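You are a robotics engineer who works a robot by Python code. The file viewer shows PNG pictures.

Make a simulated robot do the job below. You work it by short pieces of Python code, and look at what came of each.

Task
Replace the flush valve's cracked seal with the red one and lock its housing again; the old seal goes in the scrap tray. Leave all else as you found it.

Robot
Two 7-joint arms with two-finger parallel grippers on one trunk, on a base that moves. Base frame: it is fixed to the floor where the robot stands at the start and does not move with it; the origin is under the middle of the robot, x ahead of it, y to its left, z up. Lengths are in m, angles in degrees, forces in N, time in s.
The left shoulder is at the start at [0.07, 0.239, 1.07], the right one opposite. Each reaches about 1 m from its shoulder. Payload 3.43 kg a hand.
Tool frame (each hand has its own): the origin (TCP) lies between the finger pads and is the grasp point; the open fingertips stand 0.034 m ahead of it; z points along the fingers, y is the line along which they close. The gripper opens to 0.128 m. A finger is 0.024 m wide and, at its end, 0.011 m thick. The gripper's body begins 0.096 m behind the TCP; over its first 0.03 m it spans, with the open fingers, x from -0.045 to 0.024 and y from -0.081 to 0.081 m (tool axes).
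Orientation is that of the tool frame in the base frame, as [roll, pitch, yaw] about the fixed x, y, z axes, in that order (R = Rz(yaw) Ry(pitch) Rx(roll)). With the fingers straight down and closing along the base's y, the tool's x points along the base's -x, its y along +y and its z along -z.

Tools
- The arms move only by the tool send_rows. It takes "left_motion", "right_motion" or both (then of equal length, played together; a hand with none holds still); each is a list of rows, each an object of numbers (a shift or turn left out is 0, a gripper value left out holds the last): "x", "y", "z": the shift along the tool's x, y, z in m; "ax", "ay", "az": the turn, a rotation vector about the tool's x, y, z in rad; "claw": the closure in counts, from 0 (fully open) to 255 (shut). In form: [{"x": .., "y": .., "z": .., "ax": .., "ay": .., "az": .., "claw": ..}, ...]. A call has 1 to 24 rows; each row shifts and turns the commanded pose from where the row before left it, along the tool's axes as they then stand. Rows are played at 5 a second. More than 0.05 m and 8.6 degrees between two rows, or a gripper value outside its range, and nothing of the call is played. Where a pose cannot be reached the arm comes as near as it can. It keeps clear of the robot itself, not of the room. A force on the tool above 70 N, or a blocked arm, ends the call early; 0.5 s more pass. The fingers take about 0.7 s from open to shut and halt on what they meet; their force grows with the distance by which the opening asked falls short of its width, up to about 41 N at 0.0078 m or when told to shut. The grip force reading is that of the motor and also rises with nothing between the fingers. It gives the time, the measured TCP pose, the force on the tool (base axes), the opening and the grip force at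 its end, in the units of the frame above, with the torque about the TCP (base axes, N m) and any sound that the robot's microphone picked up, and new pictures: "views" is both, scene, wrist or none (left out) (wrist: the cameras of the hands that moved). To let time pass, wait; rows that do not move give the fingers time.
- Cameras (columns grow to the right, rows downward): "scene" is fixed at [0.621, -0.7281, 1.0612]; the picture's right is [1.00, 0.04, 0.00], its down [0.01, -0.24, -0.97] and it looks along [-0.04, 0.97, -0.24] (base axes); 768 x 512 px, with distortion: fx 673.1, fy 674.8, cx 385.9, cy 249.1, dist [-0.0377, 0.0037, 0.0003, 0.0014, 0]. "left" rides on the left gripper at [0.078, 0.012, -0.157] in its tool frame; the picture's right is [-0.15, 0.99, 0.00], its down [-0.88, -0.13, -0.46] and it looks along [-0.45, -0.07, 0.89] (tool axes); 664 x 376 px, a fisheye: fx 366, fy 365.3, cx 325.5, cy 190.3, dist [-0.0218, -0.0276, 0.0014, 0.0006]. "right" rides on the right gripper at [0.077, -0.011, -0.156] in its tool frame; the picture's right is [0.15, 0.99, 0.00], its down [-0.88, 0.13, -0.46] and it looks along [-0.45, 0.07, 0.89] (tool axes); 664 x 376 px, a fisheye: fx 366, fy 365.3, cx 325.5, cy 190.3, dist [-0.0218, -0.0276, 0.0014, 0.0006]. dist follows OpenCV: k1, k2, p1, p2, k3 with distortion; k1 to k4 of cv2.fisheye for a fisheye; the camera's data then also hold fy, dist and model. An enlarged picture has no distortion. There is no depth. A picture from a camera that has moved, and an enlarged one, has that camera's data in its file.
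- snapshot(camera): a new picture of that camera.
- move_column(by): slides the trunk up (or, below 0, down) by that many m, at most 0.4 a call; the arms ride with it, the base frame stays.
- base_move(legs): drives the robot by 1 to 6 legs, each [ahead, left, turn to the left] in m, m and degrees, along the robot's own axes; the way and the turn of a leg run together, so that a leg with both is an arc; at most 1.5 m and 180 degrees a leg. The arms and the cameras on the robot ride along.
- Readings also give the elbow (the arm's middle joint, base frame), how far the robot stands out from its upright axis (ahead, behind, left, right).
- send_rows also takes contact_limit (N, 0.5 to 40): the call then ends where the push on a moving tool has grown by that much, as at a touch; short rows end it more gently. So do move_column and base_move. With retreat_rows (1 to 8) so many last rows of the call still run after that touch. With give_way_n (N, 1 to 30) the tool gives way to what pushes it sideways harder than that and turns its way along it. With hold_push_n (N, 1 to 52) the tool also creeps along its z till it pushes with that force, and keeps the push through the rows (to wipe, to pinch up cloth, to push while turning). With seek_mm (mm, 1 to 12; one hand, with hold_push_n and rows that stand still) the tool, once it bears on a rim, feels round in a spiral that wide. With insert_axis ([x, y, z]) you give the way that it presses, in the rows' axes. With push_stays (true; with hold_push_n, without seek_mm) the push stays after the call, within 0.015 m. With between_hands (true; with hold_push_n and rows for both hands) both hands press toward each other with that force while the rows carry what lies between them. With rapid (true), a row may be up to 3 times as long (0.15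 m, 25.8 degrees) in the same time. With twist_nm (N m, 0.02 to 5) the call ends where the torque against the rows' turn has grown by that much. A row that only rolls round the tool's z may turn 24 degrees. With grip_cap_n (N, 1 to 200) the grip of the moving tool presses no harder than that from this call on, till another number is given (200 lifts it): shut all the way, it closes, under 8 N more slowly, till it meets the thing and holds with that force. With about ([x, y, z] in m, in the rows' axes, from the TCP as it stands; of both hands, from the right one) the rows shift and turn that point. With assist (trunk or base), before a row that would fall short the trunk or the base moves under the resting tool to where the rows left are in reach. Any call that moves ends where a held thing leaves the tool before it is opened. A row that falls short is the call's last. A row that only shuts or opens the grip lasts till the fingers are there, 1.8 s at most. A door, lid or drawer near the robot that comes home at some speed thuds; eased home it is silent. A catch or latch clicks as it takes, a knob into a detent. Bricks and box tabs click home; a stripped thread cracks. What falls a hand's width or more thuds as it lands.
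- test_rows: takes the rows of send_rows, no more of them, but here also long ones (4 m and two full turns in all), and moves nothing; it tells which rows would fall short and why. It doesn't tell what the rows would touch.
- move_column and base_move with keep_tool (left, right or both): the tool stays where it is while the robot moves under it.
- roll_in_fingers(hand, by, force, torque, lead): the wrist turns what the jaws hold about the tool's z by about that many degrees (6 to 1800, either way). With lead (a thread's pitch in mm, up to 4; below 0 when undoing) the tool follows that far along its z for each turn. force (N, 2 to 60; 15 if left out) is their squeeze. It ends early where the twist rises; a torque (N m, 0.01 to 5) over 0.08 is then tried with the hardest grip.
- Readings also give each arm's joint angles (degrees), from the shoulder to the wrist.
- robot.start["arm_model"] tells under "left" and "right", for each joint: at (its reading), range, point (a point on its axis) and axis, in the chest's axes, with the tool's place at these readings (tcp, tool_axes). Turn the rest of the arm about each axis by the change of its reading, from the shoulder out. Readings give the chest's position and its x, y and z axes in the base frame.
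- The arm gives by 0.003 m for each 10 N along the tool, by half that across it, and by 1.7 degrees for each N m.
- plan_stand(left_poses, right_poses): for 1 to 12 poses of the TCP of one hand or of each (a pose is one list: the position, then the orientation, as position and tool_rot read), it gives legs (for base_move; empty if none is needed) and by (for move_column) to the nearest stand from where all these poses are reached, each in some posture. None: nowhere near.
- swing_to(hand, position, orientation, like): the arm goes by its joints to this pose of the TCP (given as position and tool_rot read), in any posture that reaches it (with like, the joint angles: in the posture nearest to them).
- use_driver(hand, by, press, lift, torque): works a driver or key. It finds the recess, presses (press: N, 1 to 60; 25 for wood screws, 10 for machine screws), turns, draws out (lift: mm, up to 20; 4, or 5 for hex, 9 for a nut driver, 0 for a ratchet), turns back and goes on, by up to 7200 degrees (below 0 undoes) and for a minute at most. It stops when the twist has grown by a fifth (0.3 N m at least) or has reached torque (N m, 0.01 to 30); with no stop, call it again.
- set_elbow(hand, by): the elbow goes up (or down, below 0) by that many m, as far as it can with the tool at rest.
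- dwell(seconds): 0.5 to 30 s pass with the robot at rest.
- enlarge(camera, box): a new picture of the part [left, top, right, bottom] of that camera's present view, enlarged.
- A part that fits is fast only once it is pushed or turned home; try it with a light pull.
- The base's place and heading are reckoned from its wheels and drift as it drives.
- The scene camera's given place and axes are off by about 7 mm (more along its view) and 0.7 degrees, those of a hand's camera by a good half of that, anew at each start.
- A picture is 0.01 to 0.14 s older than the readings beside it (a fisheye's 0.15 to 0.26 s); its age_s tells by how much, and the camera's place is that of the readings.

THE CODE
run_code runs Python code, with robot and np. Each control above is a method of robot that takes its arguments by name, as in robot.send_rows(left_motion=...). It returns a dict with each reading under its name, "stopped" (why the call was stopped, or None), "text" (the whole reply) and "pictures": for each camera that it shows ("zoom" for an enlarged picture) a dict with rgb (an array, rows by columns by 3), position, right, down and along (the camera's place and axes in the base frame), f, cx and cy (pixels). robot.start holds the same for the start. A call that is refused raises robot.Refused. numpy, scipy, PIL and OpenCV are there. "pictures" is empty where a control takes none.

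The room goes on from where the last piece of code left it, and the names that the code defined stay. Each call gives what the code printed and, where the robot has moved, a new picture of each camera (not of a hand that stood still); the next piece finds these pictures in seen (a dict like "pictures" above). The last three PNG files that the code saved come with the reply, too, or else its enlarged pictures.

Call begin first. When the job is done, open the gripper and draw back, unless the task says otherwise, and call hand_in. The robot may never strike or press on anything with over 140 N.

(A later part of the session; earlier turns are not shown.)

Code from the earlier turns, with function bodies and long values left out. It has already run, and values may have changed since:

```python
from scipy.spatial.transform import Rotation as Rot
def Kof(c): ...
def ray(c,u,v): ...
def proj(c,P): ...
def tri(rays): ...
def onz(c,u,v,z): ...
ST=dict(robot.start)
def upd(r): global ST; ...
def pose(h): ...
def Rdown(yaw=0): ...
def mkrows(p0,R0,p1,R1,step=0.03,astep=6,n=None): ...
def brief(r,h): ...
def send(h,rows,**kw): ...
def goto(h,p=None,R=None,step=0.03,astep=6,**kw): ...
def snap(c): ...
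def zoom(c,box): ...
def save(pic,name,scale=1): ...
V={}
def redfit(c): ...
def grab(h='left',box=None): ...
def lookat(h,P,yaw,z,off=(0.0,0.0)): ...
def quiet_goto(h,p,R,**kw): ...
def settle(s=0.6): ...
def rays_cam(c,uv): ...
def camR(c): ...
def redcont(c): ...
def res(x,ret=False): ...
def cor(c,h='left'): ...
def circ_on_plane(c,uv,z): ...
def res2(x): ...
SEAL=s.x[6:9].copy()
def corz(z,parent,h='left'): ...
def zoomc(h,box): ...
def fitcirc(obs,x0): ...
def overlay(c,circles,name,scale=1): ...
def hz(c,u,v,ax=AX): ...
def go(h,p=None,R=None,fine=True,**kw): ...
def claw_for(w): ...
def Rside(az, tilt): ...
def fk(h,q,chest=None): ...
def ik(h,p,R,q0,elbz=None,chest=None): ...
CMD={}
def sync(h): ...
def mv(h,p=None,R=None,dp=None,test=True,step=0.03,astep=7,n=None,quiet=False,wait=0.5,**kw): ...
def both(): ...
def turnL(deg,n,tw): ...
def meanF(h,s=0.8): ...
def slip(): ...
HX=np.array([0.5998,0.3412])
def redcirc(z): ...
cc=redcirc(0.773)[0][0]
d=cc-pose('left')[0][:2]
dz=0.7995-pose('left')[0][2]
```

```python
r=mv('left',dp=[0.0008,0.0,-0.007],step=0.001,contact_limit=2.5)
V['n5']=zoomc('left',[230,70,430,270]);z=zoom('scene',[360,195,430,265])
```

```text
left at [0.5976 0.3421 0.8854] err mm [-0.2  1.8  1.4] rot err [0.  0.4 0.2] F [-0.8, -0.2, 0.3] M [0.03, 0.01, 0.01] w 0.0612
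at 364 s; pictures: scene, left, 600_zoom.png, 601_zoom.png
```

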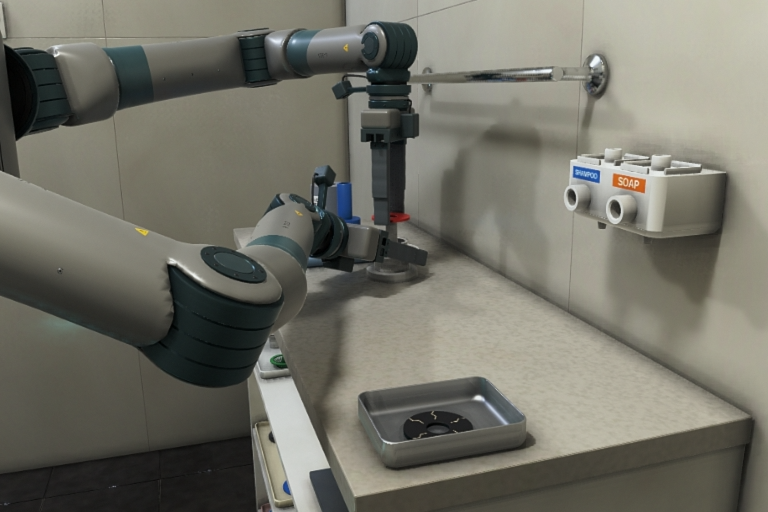

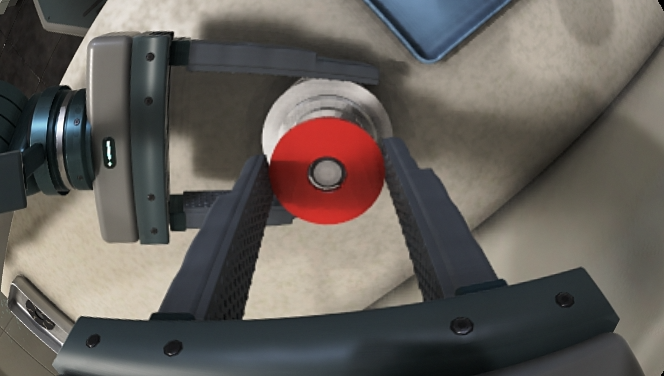

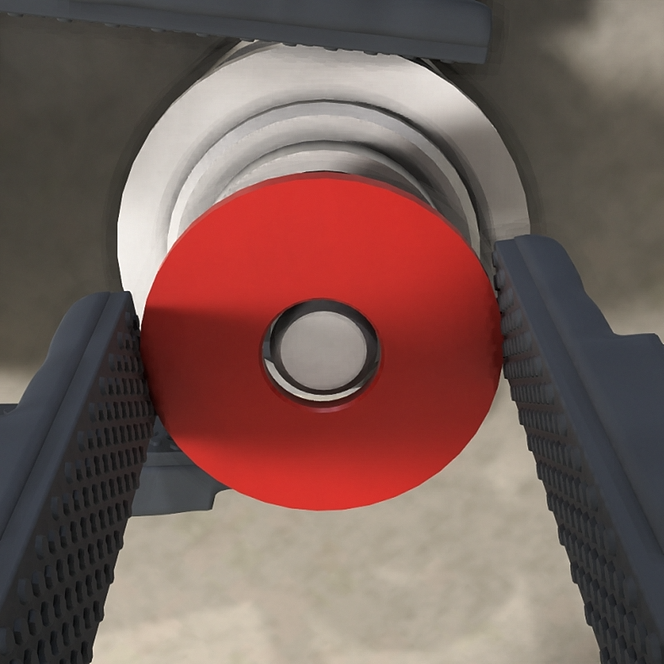

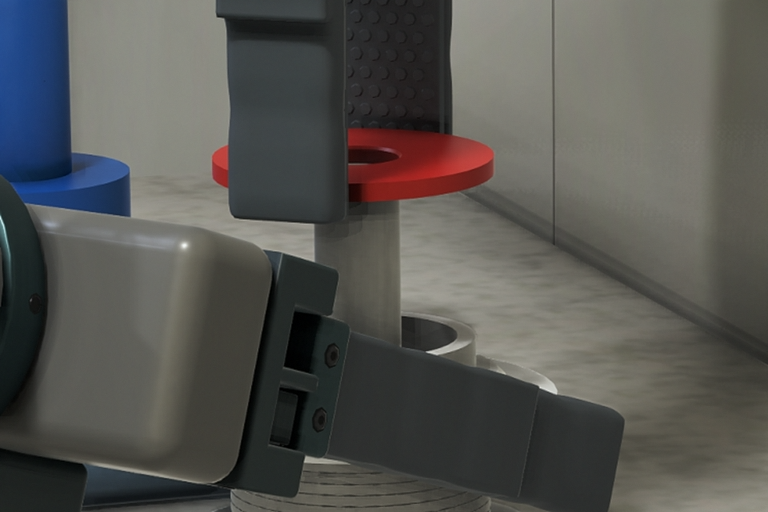

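```python
d=np.array([0.0006,0.0])
for i in range(8):
    zc=pose('left')[0][2]
    if zc<0.8545: break
    r=mv('left',dp=[d[0],d[1],-0.005],step=0.001,contact_limit=4,wait=0,quiet=True,test=False)
    f=meanF('left',0.6);print(pose('left')[0],f,ST['right_mean force'])
    d=np.clip(f[:2]*0.0003,-0.001,0.001)*(np.abs(f[:2])>0.6)
    if r['stopped'] and f[2]>2: break
V['n6']=zoomc('left',[230,70,430,270]);V['n6r']=zoom('right',[200,40,440,280]);z=zoom('scene',[360,205,430,275])
```

```text
[0.5967 0.3418 0.88  ] [-0.12 -0.35  0.24] [0.07, 0.06, 0.09]
[0.5974 0.3407 0.8763] [0.3  0.28 0.12] [-0.27, -0.35, 0.29]
[0.5972 0.3412 0.871 ] [-0.23  0.25 -0.25] [0.16, -0.11, 0.57]
[0.597  0.3416 0.8667] [ 0.22 -0.09 -0.19] [-0.35, 0.04, 0.46]
[0.5965 0.3397 0.8608] [0.18 0.47 0.35] [-0.19, -0.54, 0.27]
[0.5973 0.3408 0.857 ] [ 0.   -0.25 -0.18] [0.22, 0.31, 0.37]
[0.5977 0.3403 0.853 ] [0.19 0.12 0.03] [0.05, -0.26, 0.36]
at 379 s; pictures: scene, left, 618_zoom.png, 619_zoom.png, 620_zoom.png
```

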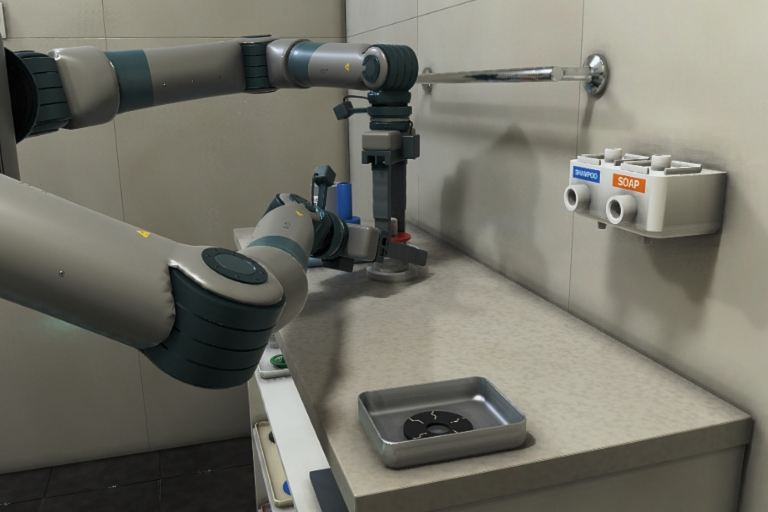

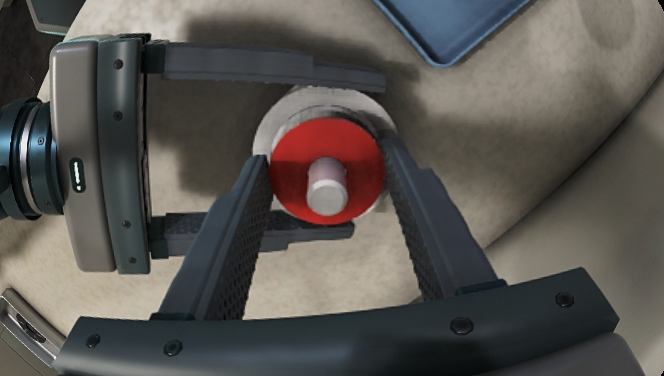

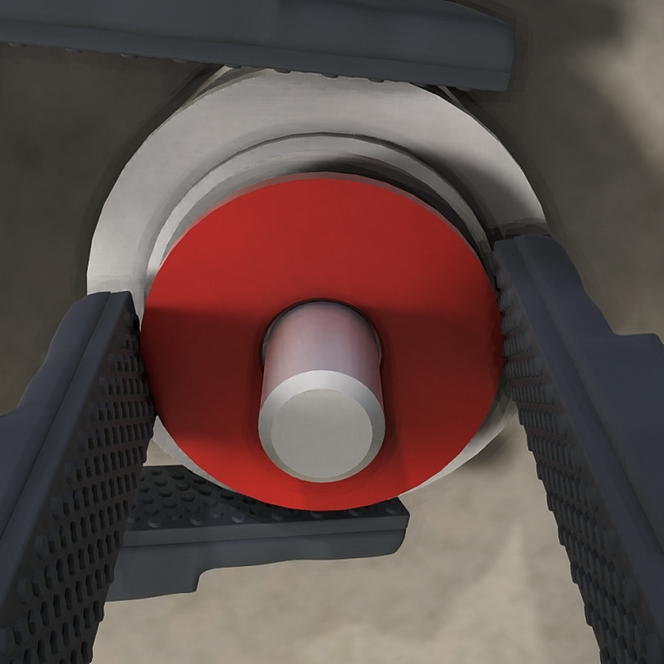

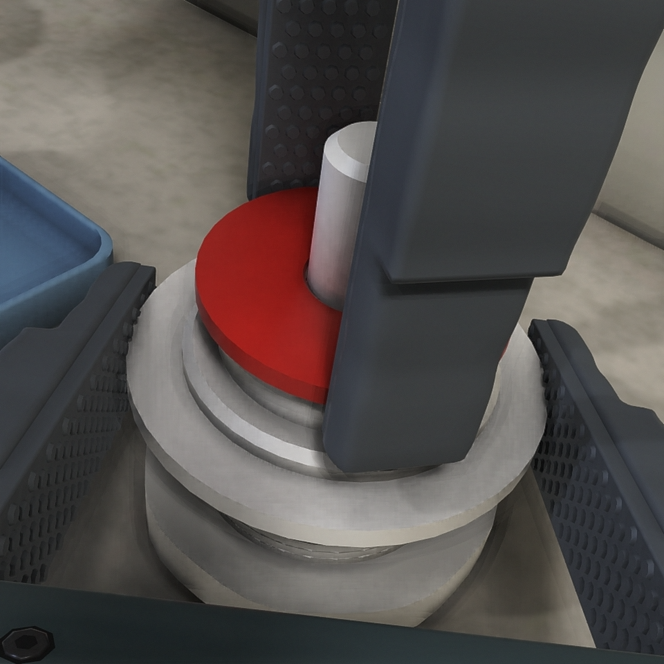

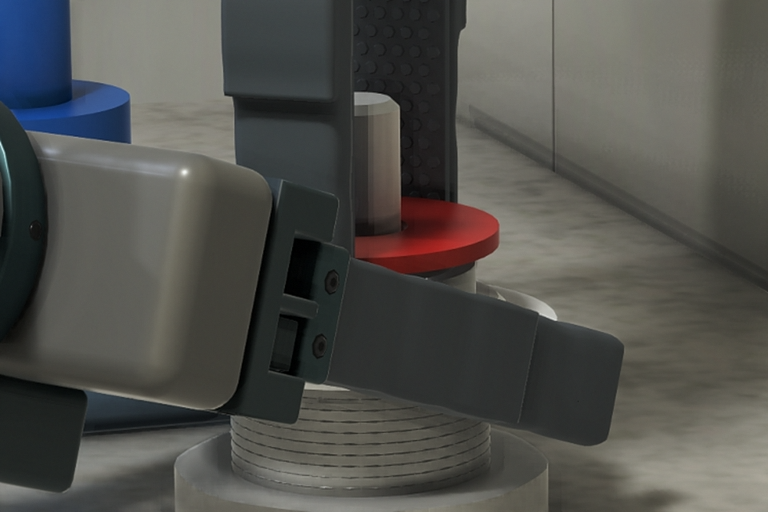

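```python
r=mv('left',dp=[0,0,-0.007],step=0.0007,contact_limit=2.5);print(meanF('left'))
z=zoom('scene',[360,205,430,275]);save(z,'a.png')
if pose('left')[0][2]<0.8505:
    r=send('left',[dict(claw=claw_for(0.068))]*2)
    r=send('left',[dict(claw=claw_for(0.078))]*2)
    r=mv('left',dp=[0,0,0.06],step=0.005,contact_limit=3)
    V['n7']=zoomc('left',[250,60,410,220]);V['n7r']=zoom('right',[200,40,440,280]);z=zoom('scene',[360,205,430,275])
    save(V['n7'],'a.png');save(V['n7r'],'b.png');save(z,'c.png')
```

```text
STOPPED: stopped in row 9 (left hand): the force on the tool changed by as much as was asked; the commanded pose now lies on the row's line, as far along as the tool got
left at [0.5977 0.3408 0.8487] err mm [-0.7  0.5  6.7] rot err [0.  0.4 0.2] F [0.6, 0.8, 1.6] M [0.0, 0.0, -0.02] w 0.0612
[0.06 0.52 1.33]
left t 383.6 p [0.5975 0.3411 0.8485] rot [179.7, -0.2, 162.2] F [-0.2, -0.6, -0.1] M [0.02, 0.0, -0.02] w 0.0676 gf 0.0 stop None
left t 384.4 p [0.5975 0.3409 0.8482] rot [179.7, -0.2, 162.2] F [0.0, -0.3, 0.7] M [0.02, 0.01, -0.02] w 0.078 gf 0.2 stop None
left at [0.5958 0.3391 0.9069] err mm [-1.9 -1.7 -1.8] rot err [ 0.3 -0.3 -0. ] F [-0.4, 0.2, -0.3] M [0.03, -0.01, -0.02] w 0.078
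at 388 s; pictures: scene, left, a.png, b.png, c.png
```

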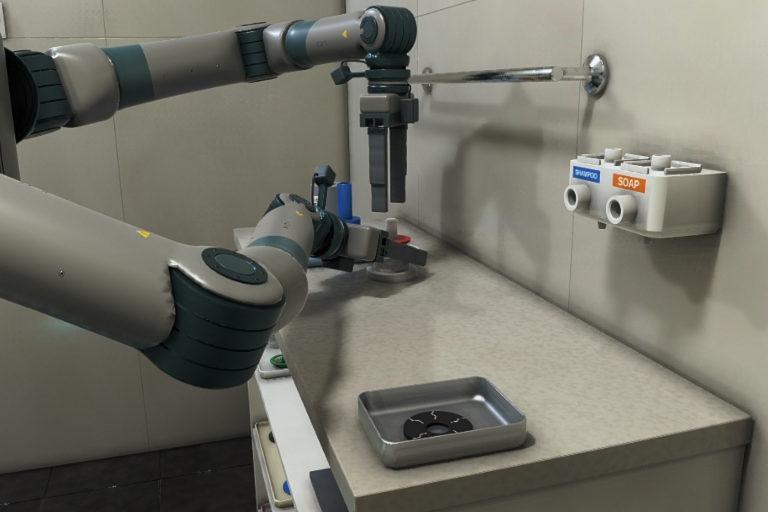

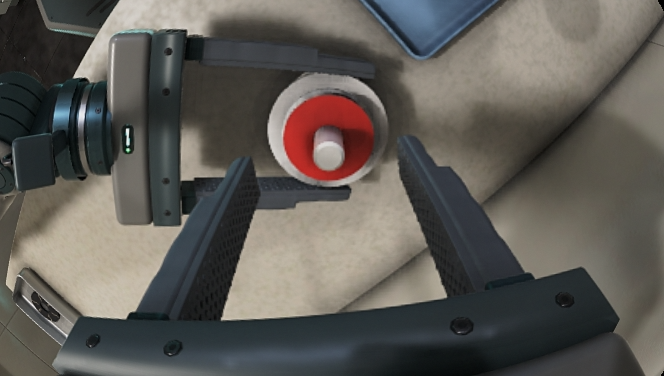

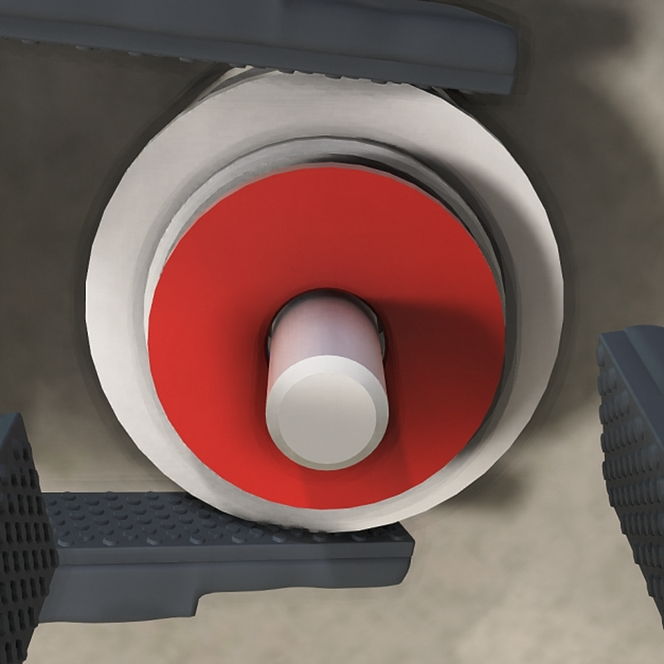

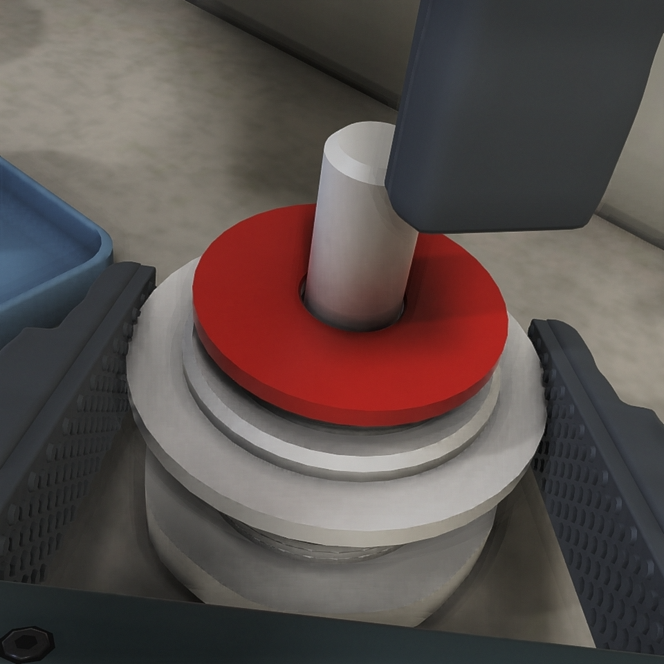

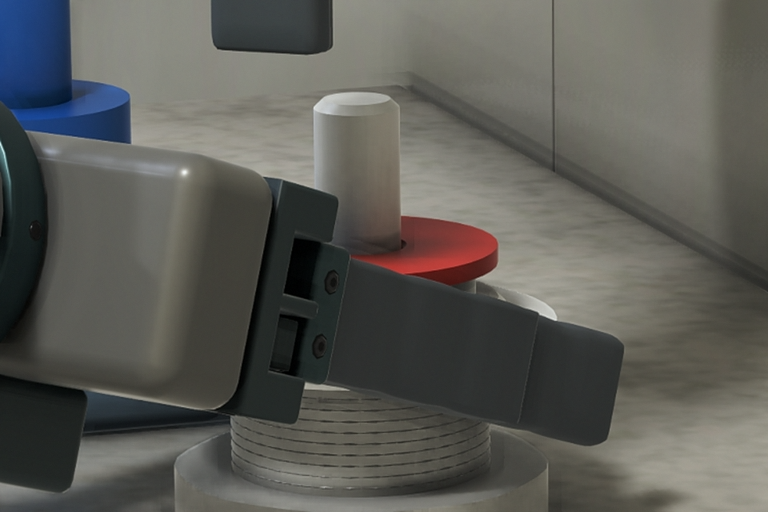

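```python
r=mv('left',[*HX,0.925],Rdown(20),step=0.01,astep=5)
r=send('left',[dict(claw=claw_for(0.06))]*2)
r=mv('left',[*HX,0.96],step=0.02)
r=mv('left',[0.5117,0.490,0.96],step=0.02)
r=mv('left',[0.5117,0.490,0.94],step=0.01)
V['u1']=zoomc('left',[230,50,430,250]);save(V['u1'],'a.png')
```

```text
left at [0.601  0.3416 0.9253] err mm [1.2 0.4 0.3] rot err [ 0.1 -0.2 -0.4] F [0.8, 0.1, -0.5] M [0.01, 0.02, -0.01] w 0.078
left t 392.7 p [0.6004 0.3402 0.9243] rot [-180.0, 0.0, -160.3] F [-0.5, -0.2, 0.2] M [-0.01, -0.02, 0.05] w 0.0601 gf 0.1 stop None
left at [0.5981 0.3422 0.96  ] err mm [-1.7  1.   0. ] rot err [-0.  -0.  -0.3] F [-0.4, -0.9, 0.4] M [-0.01, 0.02, 0.0] w 0.0601
left at [0.5115 0.4899 0.9573] err mm [-0.2 -0.1 -2.7] rot err [-0.  -0.  -0.3] F [1.1, 0.1, 1.1] M [0.0, -0.01, -0.01] w 0.0601
left at [0.5113 0.49   0.9391] err mm [-0.4  0.  -0.9] rot err [-0.  -0.  -0.3] F [-0.1, 0.4, 0.7] M [-0.03, 0.03, 0.0] w 0.0601
at 398 s; pictures: scene, left, a.png
```

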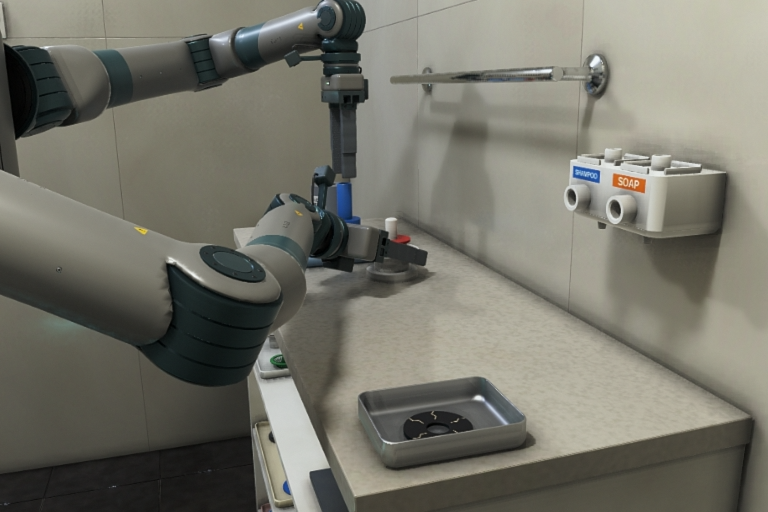

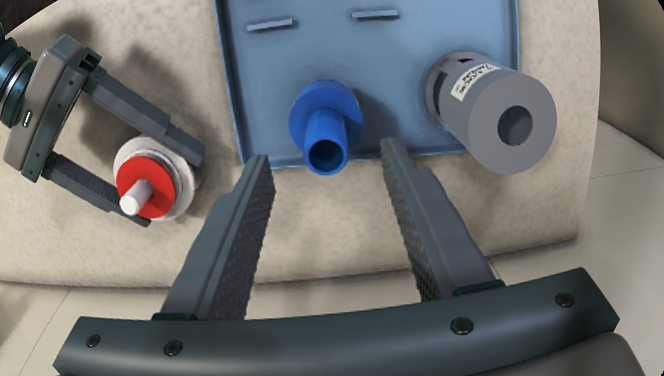

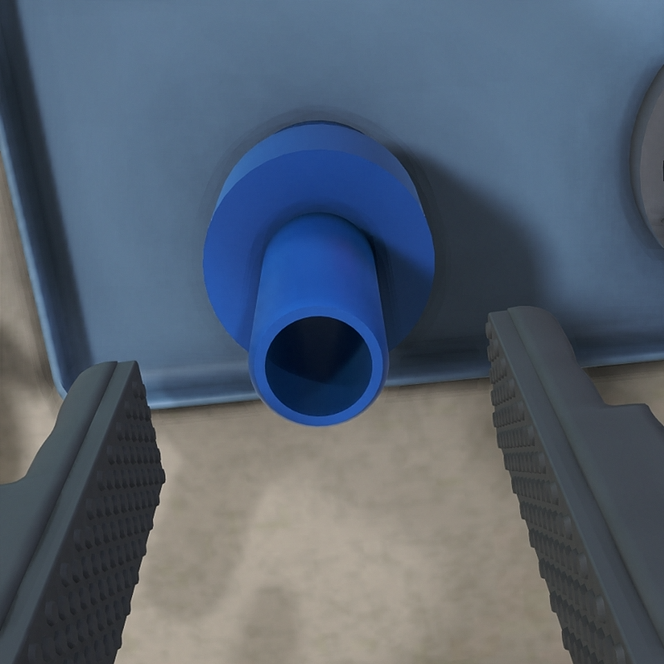

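```python
r=mv('left',[0.5117,0.490,0.8658],step=0.006,contact_limit=3)
V['u2']=zoomc('left',[230,80,430,280]);save(V['u2'],'a.png')
```

```text
left at [0.5137 0.4914 0.8662] err mm [2.  1.4 0.4] rot err [-0.  -0.  -0.3] F [-0.5, 0.8, 1.0] M [-0.04, 0.02, 0.02] w 0.0601
at 402 s; pictures: scene, left, a.png
```

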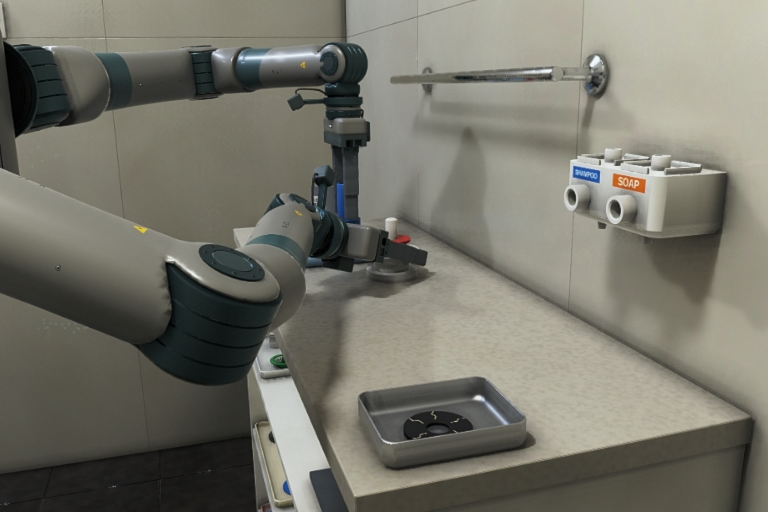

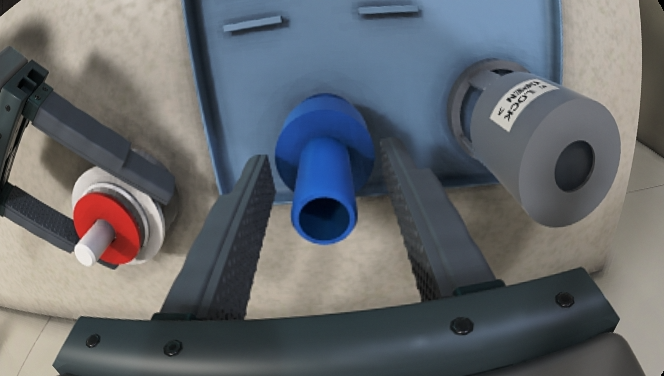

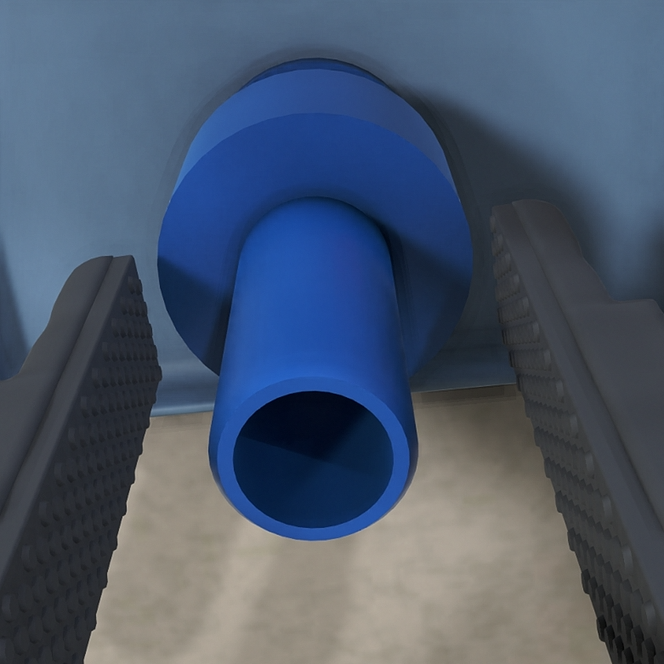

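```python
r=mv('left',dp=Rdown(20).apply([0.0023,-0.001,0]),n=2)
V['u3']=zoomc('left',[230,80,430,280])
r=send('left',[dict(claw=claw_for(0.036))]*2)
r=send('left',[dict(claw=255)],grip_cap_n=8); settle()
r=send('left',[dict(claw=255)]*2,grip_cap_n=35); print(meanF('left'),ST['left_moment'],ST['left_grip_width'])
r=mv('left',dp=[0,0,0.02],step=0.004,contact_limit=4)
V['u4']=zoomc('left',[230,80,430,280]);save(V['u4'],'a.png')
r=mv('left',[0.5117,0.490,0.995],step=0.02)
r=mv('left',[0.599,0.341,0.995],step=0.02)
r=mv('left',[0.599,0.341,0.966],step=0.003,contact_limit=2.5)
V['u5r']=zoom('right',[200,0,440,240]);V['u5s']=zoom('scene',[360,185,430,255]);V['u5']=zoomc('left',[250,40,410,200]);save(V['u5r'],'b.png');save(V['u5s'],'c.png')
```

```text
left at [0.5129 0.4892 0.8662] err mm [3.  0.9 0.4] rot err [-0.  -0.  -0.3] F [0.4, -0.4, 0.1] M [0.01, 0.03, -0.03] w 0.0601
left t 405.4 p [0.5126 0.4887 0.8661] rot [-180.0, 0.0, -160.3] F [-0.1, -0.1, 0.2] M [0.0, 0.03, 0.01] w 0.0358 gf 0.1 stop None
left t 406.4 p [0.5121 0.4887 0.8665] rot [179.8, 0.2, -160.4] F [-0.7, -0.5, 1.9] M [-0.09, 0.02, 0.0] w 0.0268 gf 11.2 stop None
left t 407.5 p [0.5122 0.4891 0.8665] rot [179.8, 0.1, -160.4] F [-0.4, 0.5, 1.2] M [-0.02, -0.01, 0.01] w 0.0262 gf 30.7 stop None
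[0.29 0.6  1.09] [0.02, -0.01, -0.03] 0.0262
left at [0.5104 0.4887 0.8846] err mm [ 0.5  0.4 -1.2] rot err [ 0.2 -0.  -0.4] F [-0.7, 0.0, -0.9] M [0.01, 0.02, -0.02] w 0.0262
left at [0.5123 0.4892 0.9955] err mm [ 0.6 -0.8  0.5] rot err [ 0.2 -0.  -0.4] F [-0.1, -0.2, -0.5] M [0.02, 0.0, 0.02] w 0.0262
left at [0.5996 0.34   0.9948] err mm [ 0.6 -1.  -0.2] rot err [ 0.3 -0.3 -0.2] F [-0.6, 0.3, -1.9] M [-0.02, -0.01, 0.02] w 0.0262
left at [0.5998 0.3412 0.9648] err mm [ 0.8  0.2 -1.2] rot err [ 0.3 -0.4 -0.4] F [0.1, -0.4, -0.5] M [0.04, -0.03, 0.04] w 0.0262
at 419 s; pictures: scene, left, a.png, b.png, c.png
```

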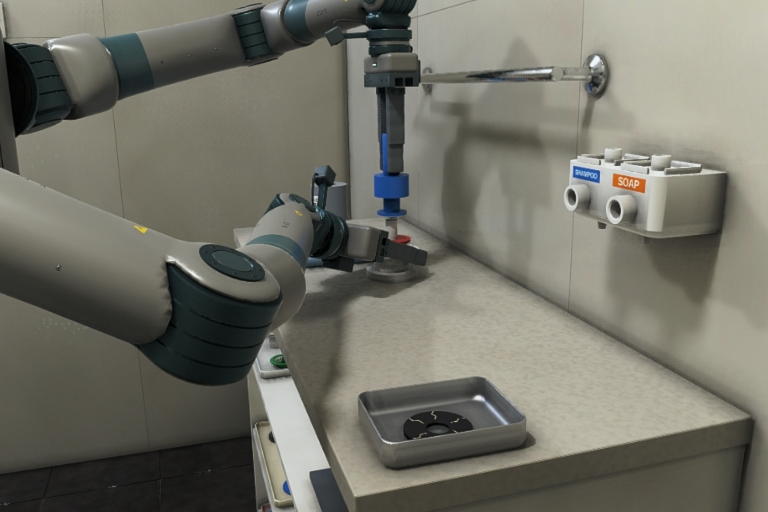

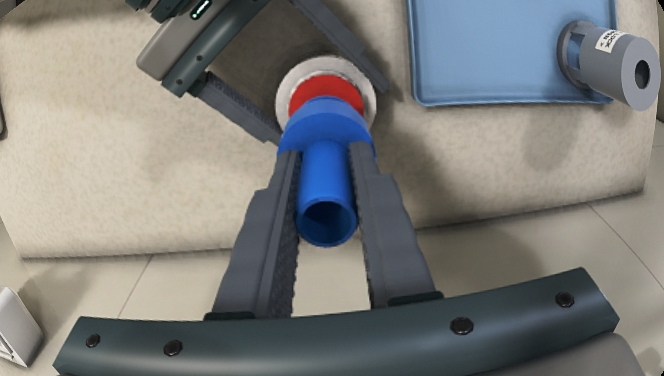

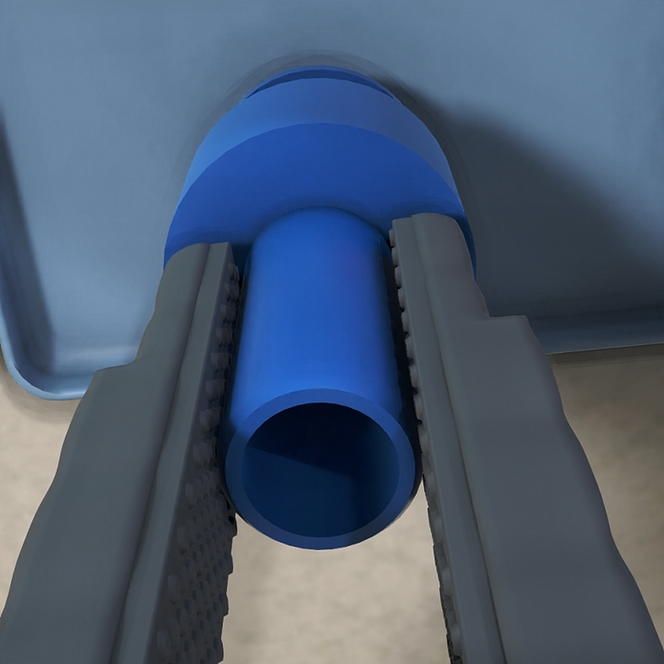

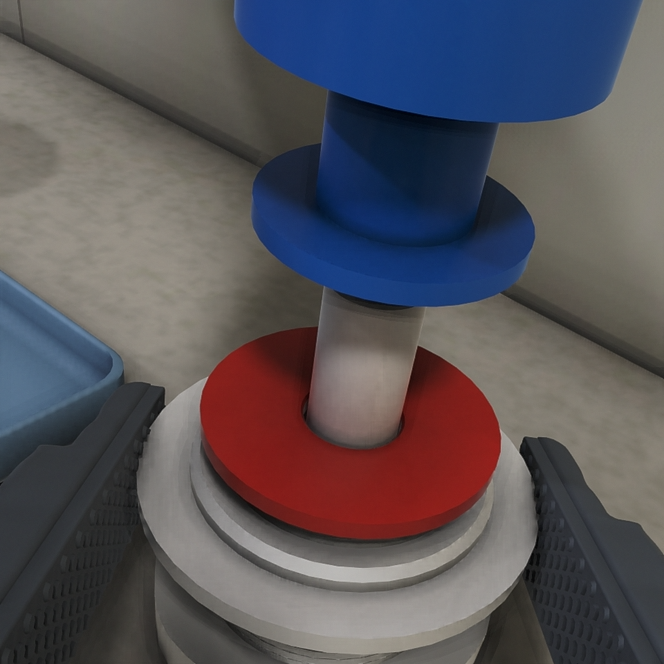

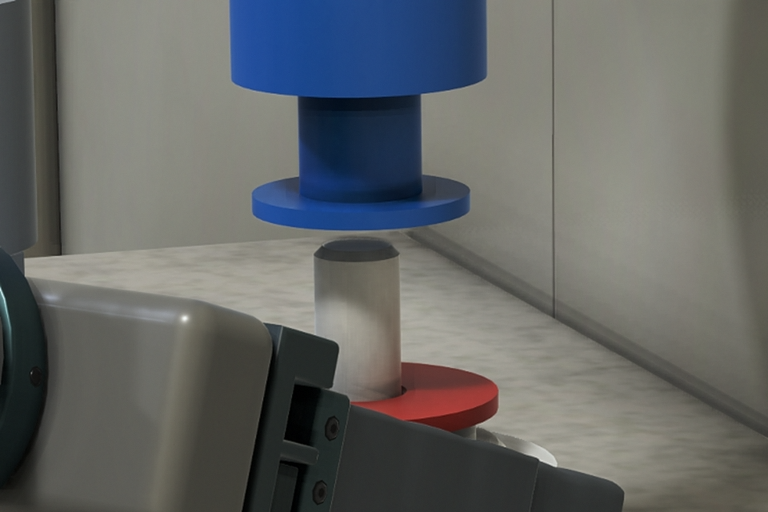

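```python
Rn=Rot.from_euler('y',0.45,degrees=True)*CMD['left'][1]
r=mv('left',R=Rn,dp=[0,0.0015,-0.005],n=5,contact_limit=2.5)
V['u6r']=zoom('right',[200,0,440,240]);V['u6s']=zoom('scene',[360,185,430,255])
```

```text
left at [0.6    0.3427 0.9593] err mm [ 1.   0.2 -1.7] rot err [ 0.2 -0.3 -0.4] F [-0.2, -0.7, -1.2] M [0.03, 0.0, 0.0] w 0.0262
at 421 s; pictures: scene, left, 691_zoom.png, 692_zoom.png
```

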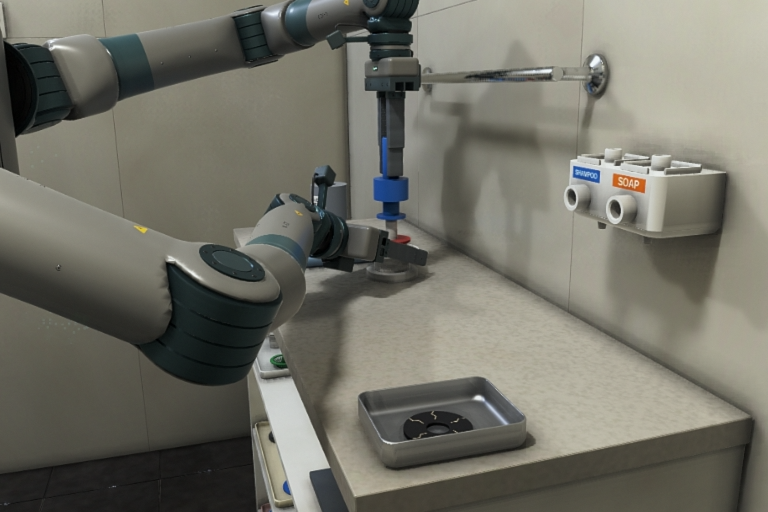

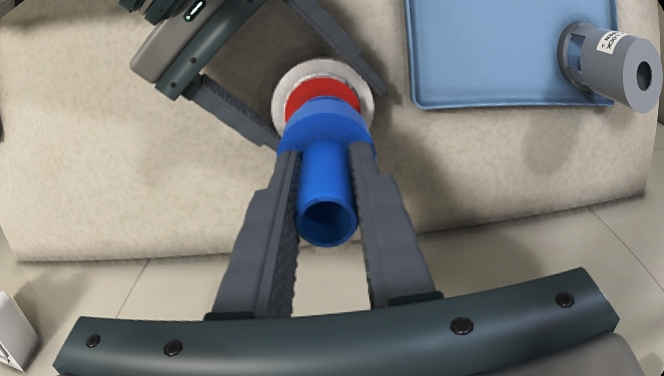

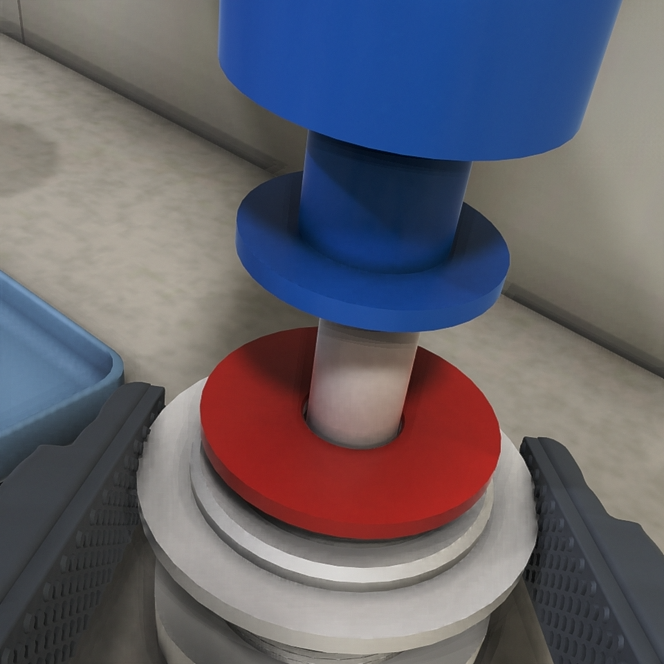

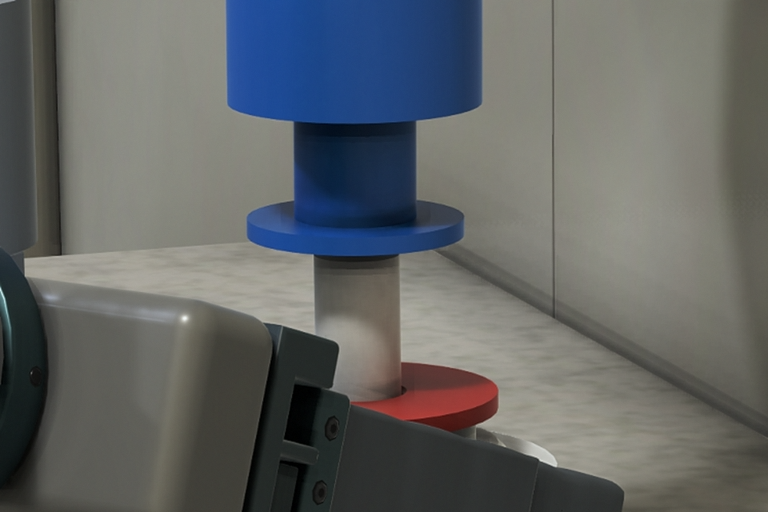

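```python
d=np.array([0.0003,-0.0007])
for i in range(10):
    zc=pose('left')[0][2]
    if zc<0.929: break
    r=mv('left',dp=[d[0],d[1],-0.005],step=0.001,contact_limit=4,wait=0,quiet=True,test=False)
    f=meanF('left',0.6);print(pose('left')[0],f,ST['left_moment'],ST['right_mean force'])
    d=np.clip(f[:2]*0.0005,-0.001,0.001)*(np.abs(f[:2])>0.5)
    if r['stopped']: break
V['u7r']=zoom('right',[200,40,440,280]);V['u7s']=zoom('scene',[360,185,430,255])
```

```text
[0.599  0.3427 0.9556] [ 0.07 -0.15 -0.37] [0.0, -0.05, 0.02] [0.03, 0.0, 0.31]
[0.6003 0.342  0.9513] [ 1.37 -1.71 -0.56] [-0.2, -0.11, 0.02] [-0.73, 1.51, 0.39]
   STOPPED: stopped in row 4 (left hand): the force on the tool changed by as much as was asked; the commanded pose now lies on the row's line, as far along as the tool got
[0.6006 0.3422 0.9513] [ 0.34 -2.55 -1.15] [-0.19, 0.0, 0.0] [0.16, 1.63, 1.62]
at 427 s; pictures: scene, left, 700_zoom.png, 701_zoom.png
```

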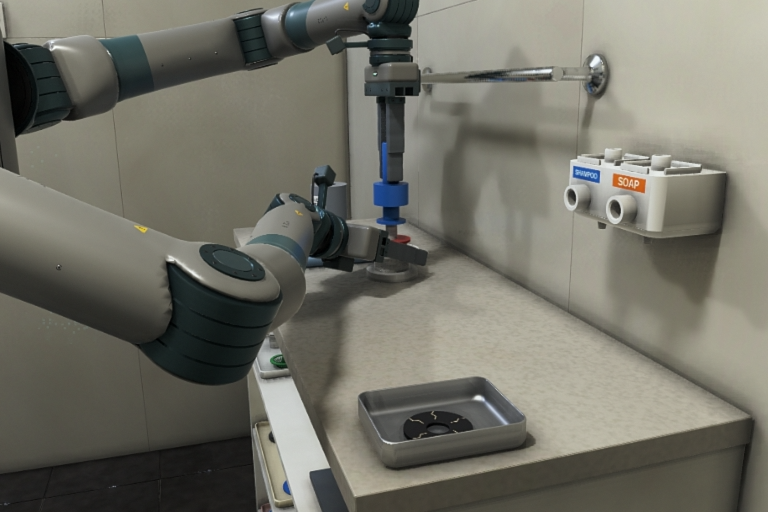

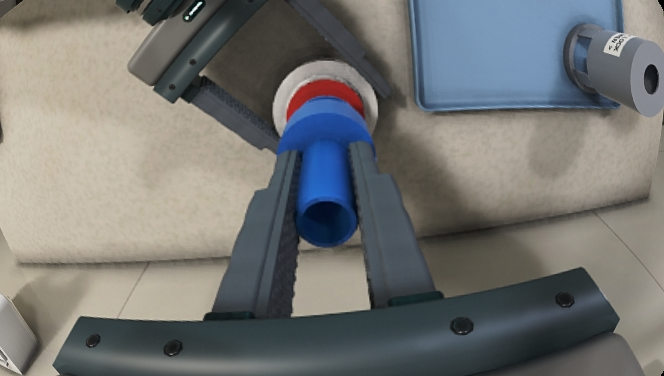

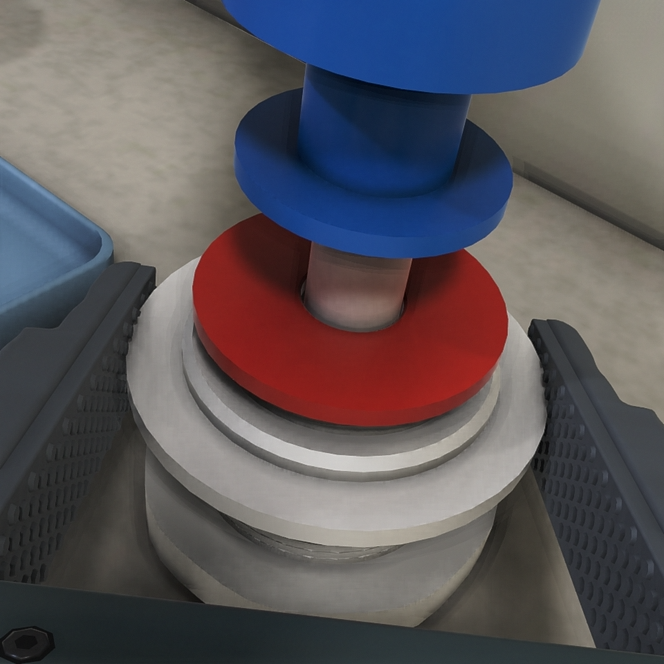

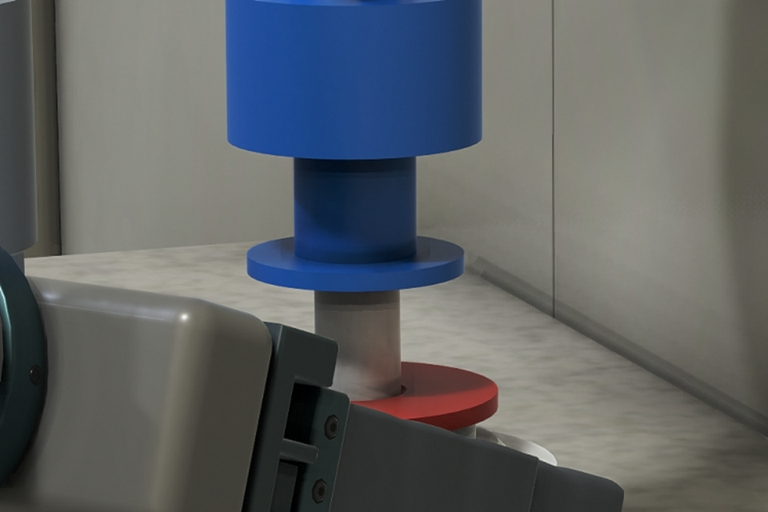

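```python
r=mv('left',dp=[0,-0.0015,0],n=2,wait=0,quiet=True);print(meanF('left',0.6),pose('left')[0])
d=np.zeros(2)
for i in range(10):
    zc=pose('left')[0][2]
    if zc<0.929: break
    r=mv('left',dp=[d[0],d[1],-0.005],step=0.001,contact_limit=6,wait=0,quiet=True,test=False)
    f=meanF('left',0.6);print(pose('left')[0],f,ST['left_moment'],ST['right_mean force'])
    d=np.clip(f[:2]*0.0005,-0.001,0.001)*(np.abs(f[:2])>0.5)
    if r['stopped']: break
V['u8r']=zoom('right',[200,40,440,280]);V['u8s']=zoom('scene',[360,185,430,255])
```

```text
[-0.01  0.08  0.08] [0.6005 0.3402 0.9506]
[0.6008 0.3409 0.9466] [-0.01  0.   -0.97] [-0.02, 0.01, -0.02] [-0.2, 0.01, 1.6]
[0.6001 0.3398 0.9426] [ 0.26 -0.12 -0.12] [-0.01, 0.01, 0.01] [0.0, -0.14, 1.5]
[0.5985 0.342  0.9373] [ 1.54 -0.34 -0.21] [-0.04, -0.14, 0.0] [-1.06, 0.03, 1.17]
[0.5999 0.3404 0.932 ] [ 0.22  0.46 -0.63] [0.04, -0.04, 0.02] [-0.1, 0.14, 1.42]
[0.5987 0.3407 0.9267] [-0.14  0.01 -0.35] [-0.02, 0.0, 0.02] [0.26, -0.17, 1.42]
at 439 s; pictures: scene, left, 716_zoom.png, 717_zoom.png
```

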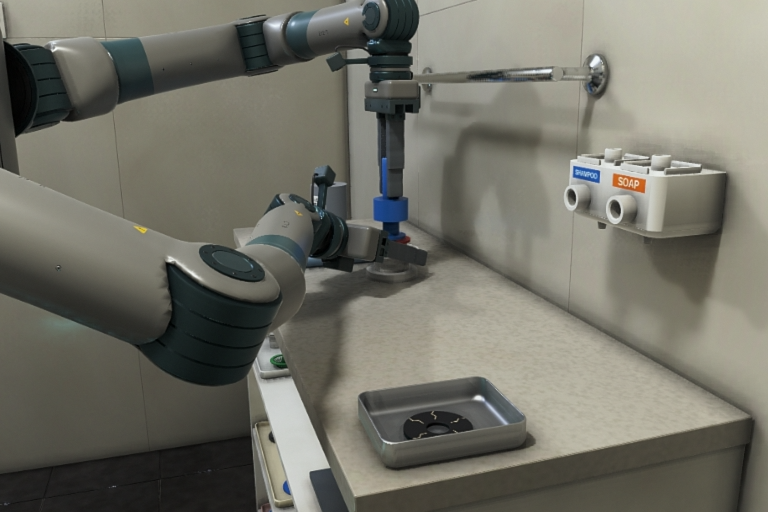

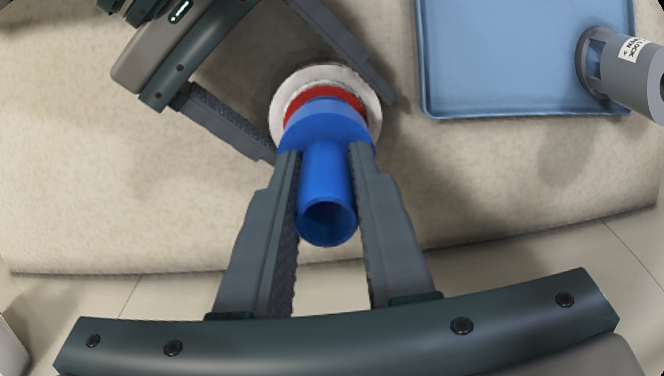

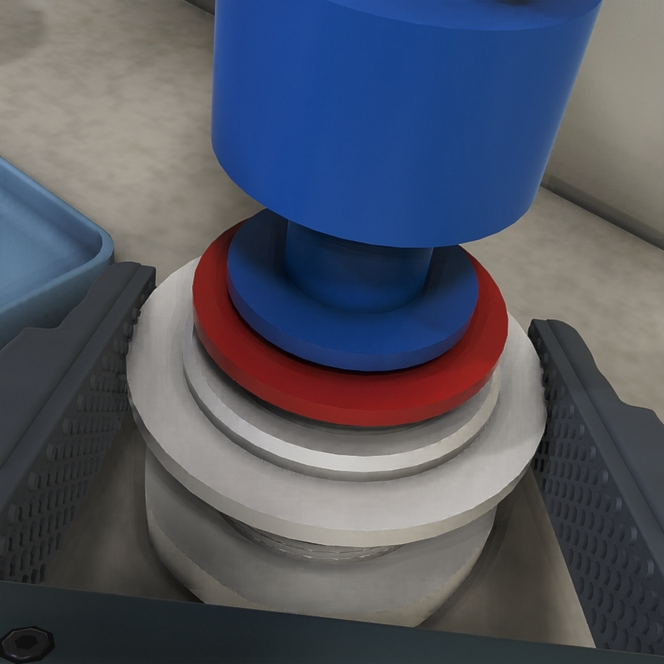

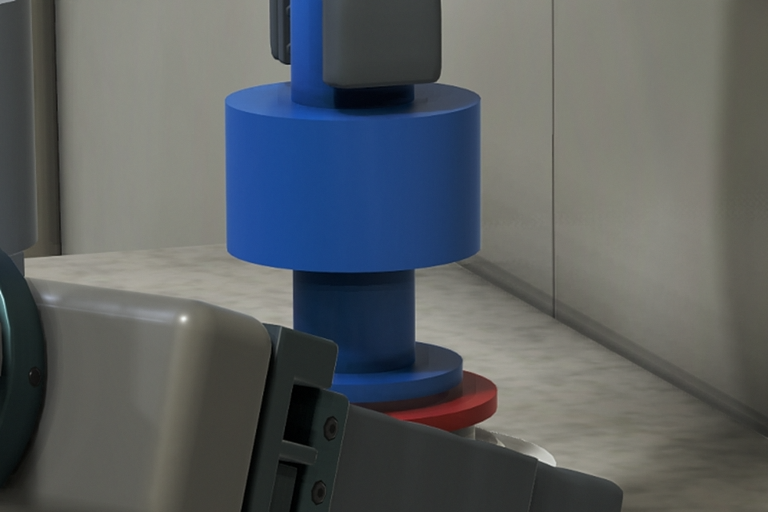

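```python
r=mv('left',dp=[0.0004,0,-0.006],step=0.0007,contact_limit=3);print(meanF('left'),ST['right_mean force'])
if pose('left')[0][2]<0.9255:
    r=send('left',[dict(claw=claw_for(0.031))]*2)
    r=send('left',[dict(claw=claw_for(0.06))]*2)
    r=mv('left',dp=[0,0,0.085],step=0.008,contact_limit=3)
    V['u9']=zoomc('left',[250,40,410,200]);V['u9r']=zoom('right',[200,40,440,280]);V['u9s']=zoom('scene',[350,150,430,260])
    save(V['u9'],'a.png');save(V['u9r'],'b.png');save(V['u9s'],'c.png')
```

```text
STOPPED: stopped in row 7 (left hand): the force on the tool changed by as much as was asked; the commanded pose now lies on the row's line, as far along as the tool got
left at [0.5995 0.3414 0.9244] err mm [-2.3  0.8  4.5] rot err [ 0.2  0.1 -0.1] F [0.2, -1.8, 1.4] M [-0.06, -0.03, -0.02] w 0.0262
[-0.15 -0.78  0.26] [0.31, 0.37, 1.3]
left t 442.5 p [0.5987 0.3406 0.9246] rot [179.9, -0.2, -160.4] F [0.6, 0.4, -0.2] M [-0.01, 0.02, 0.02] w 0.0311 gf 0.1 stop None
left t 443.3 p [0.5988 0.3404 0.9244] rot [179.9, -0.2, -160.4] F [-0.7, 0.8, -0.2] M [0.01, -0.01, -0.03] w 0.0605 gf 0.1 stop None
left at [0.6004 0.3407 1.0099] err mm [ 0.9 -0.7  0.5] rot err [-0.   0.1 -0. ] F [0.2, 0.2, -0.3] M [-0.03, 0.05, 0.02] w 0.0605
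at 448 s; pictures: scene, left, a.png, b.png, c.png
```

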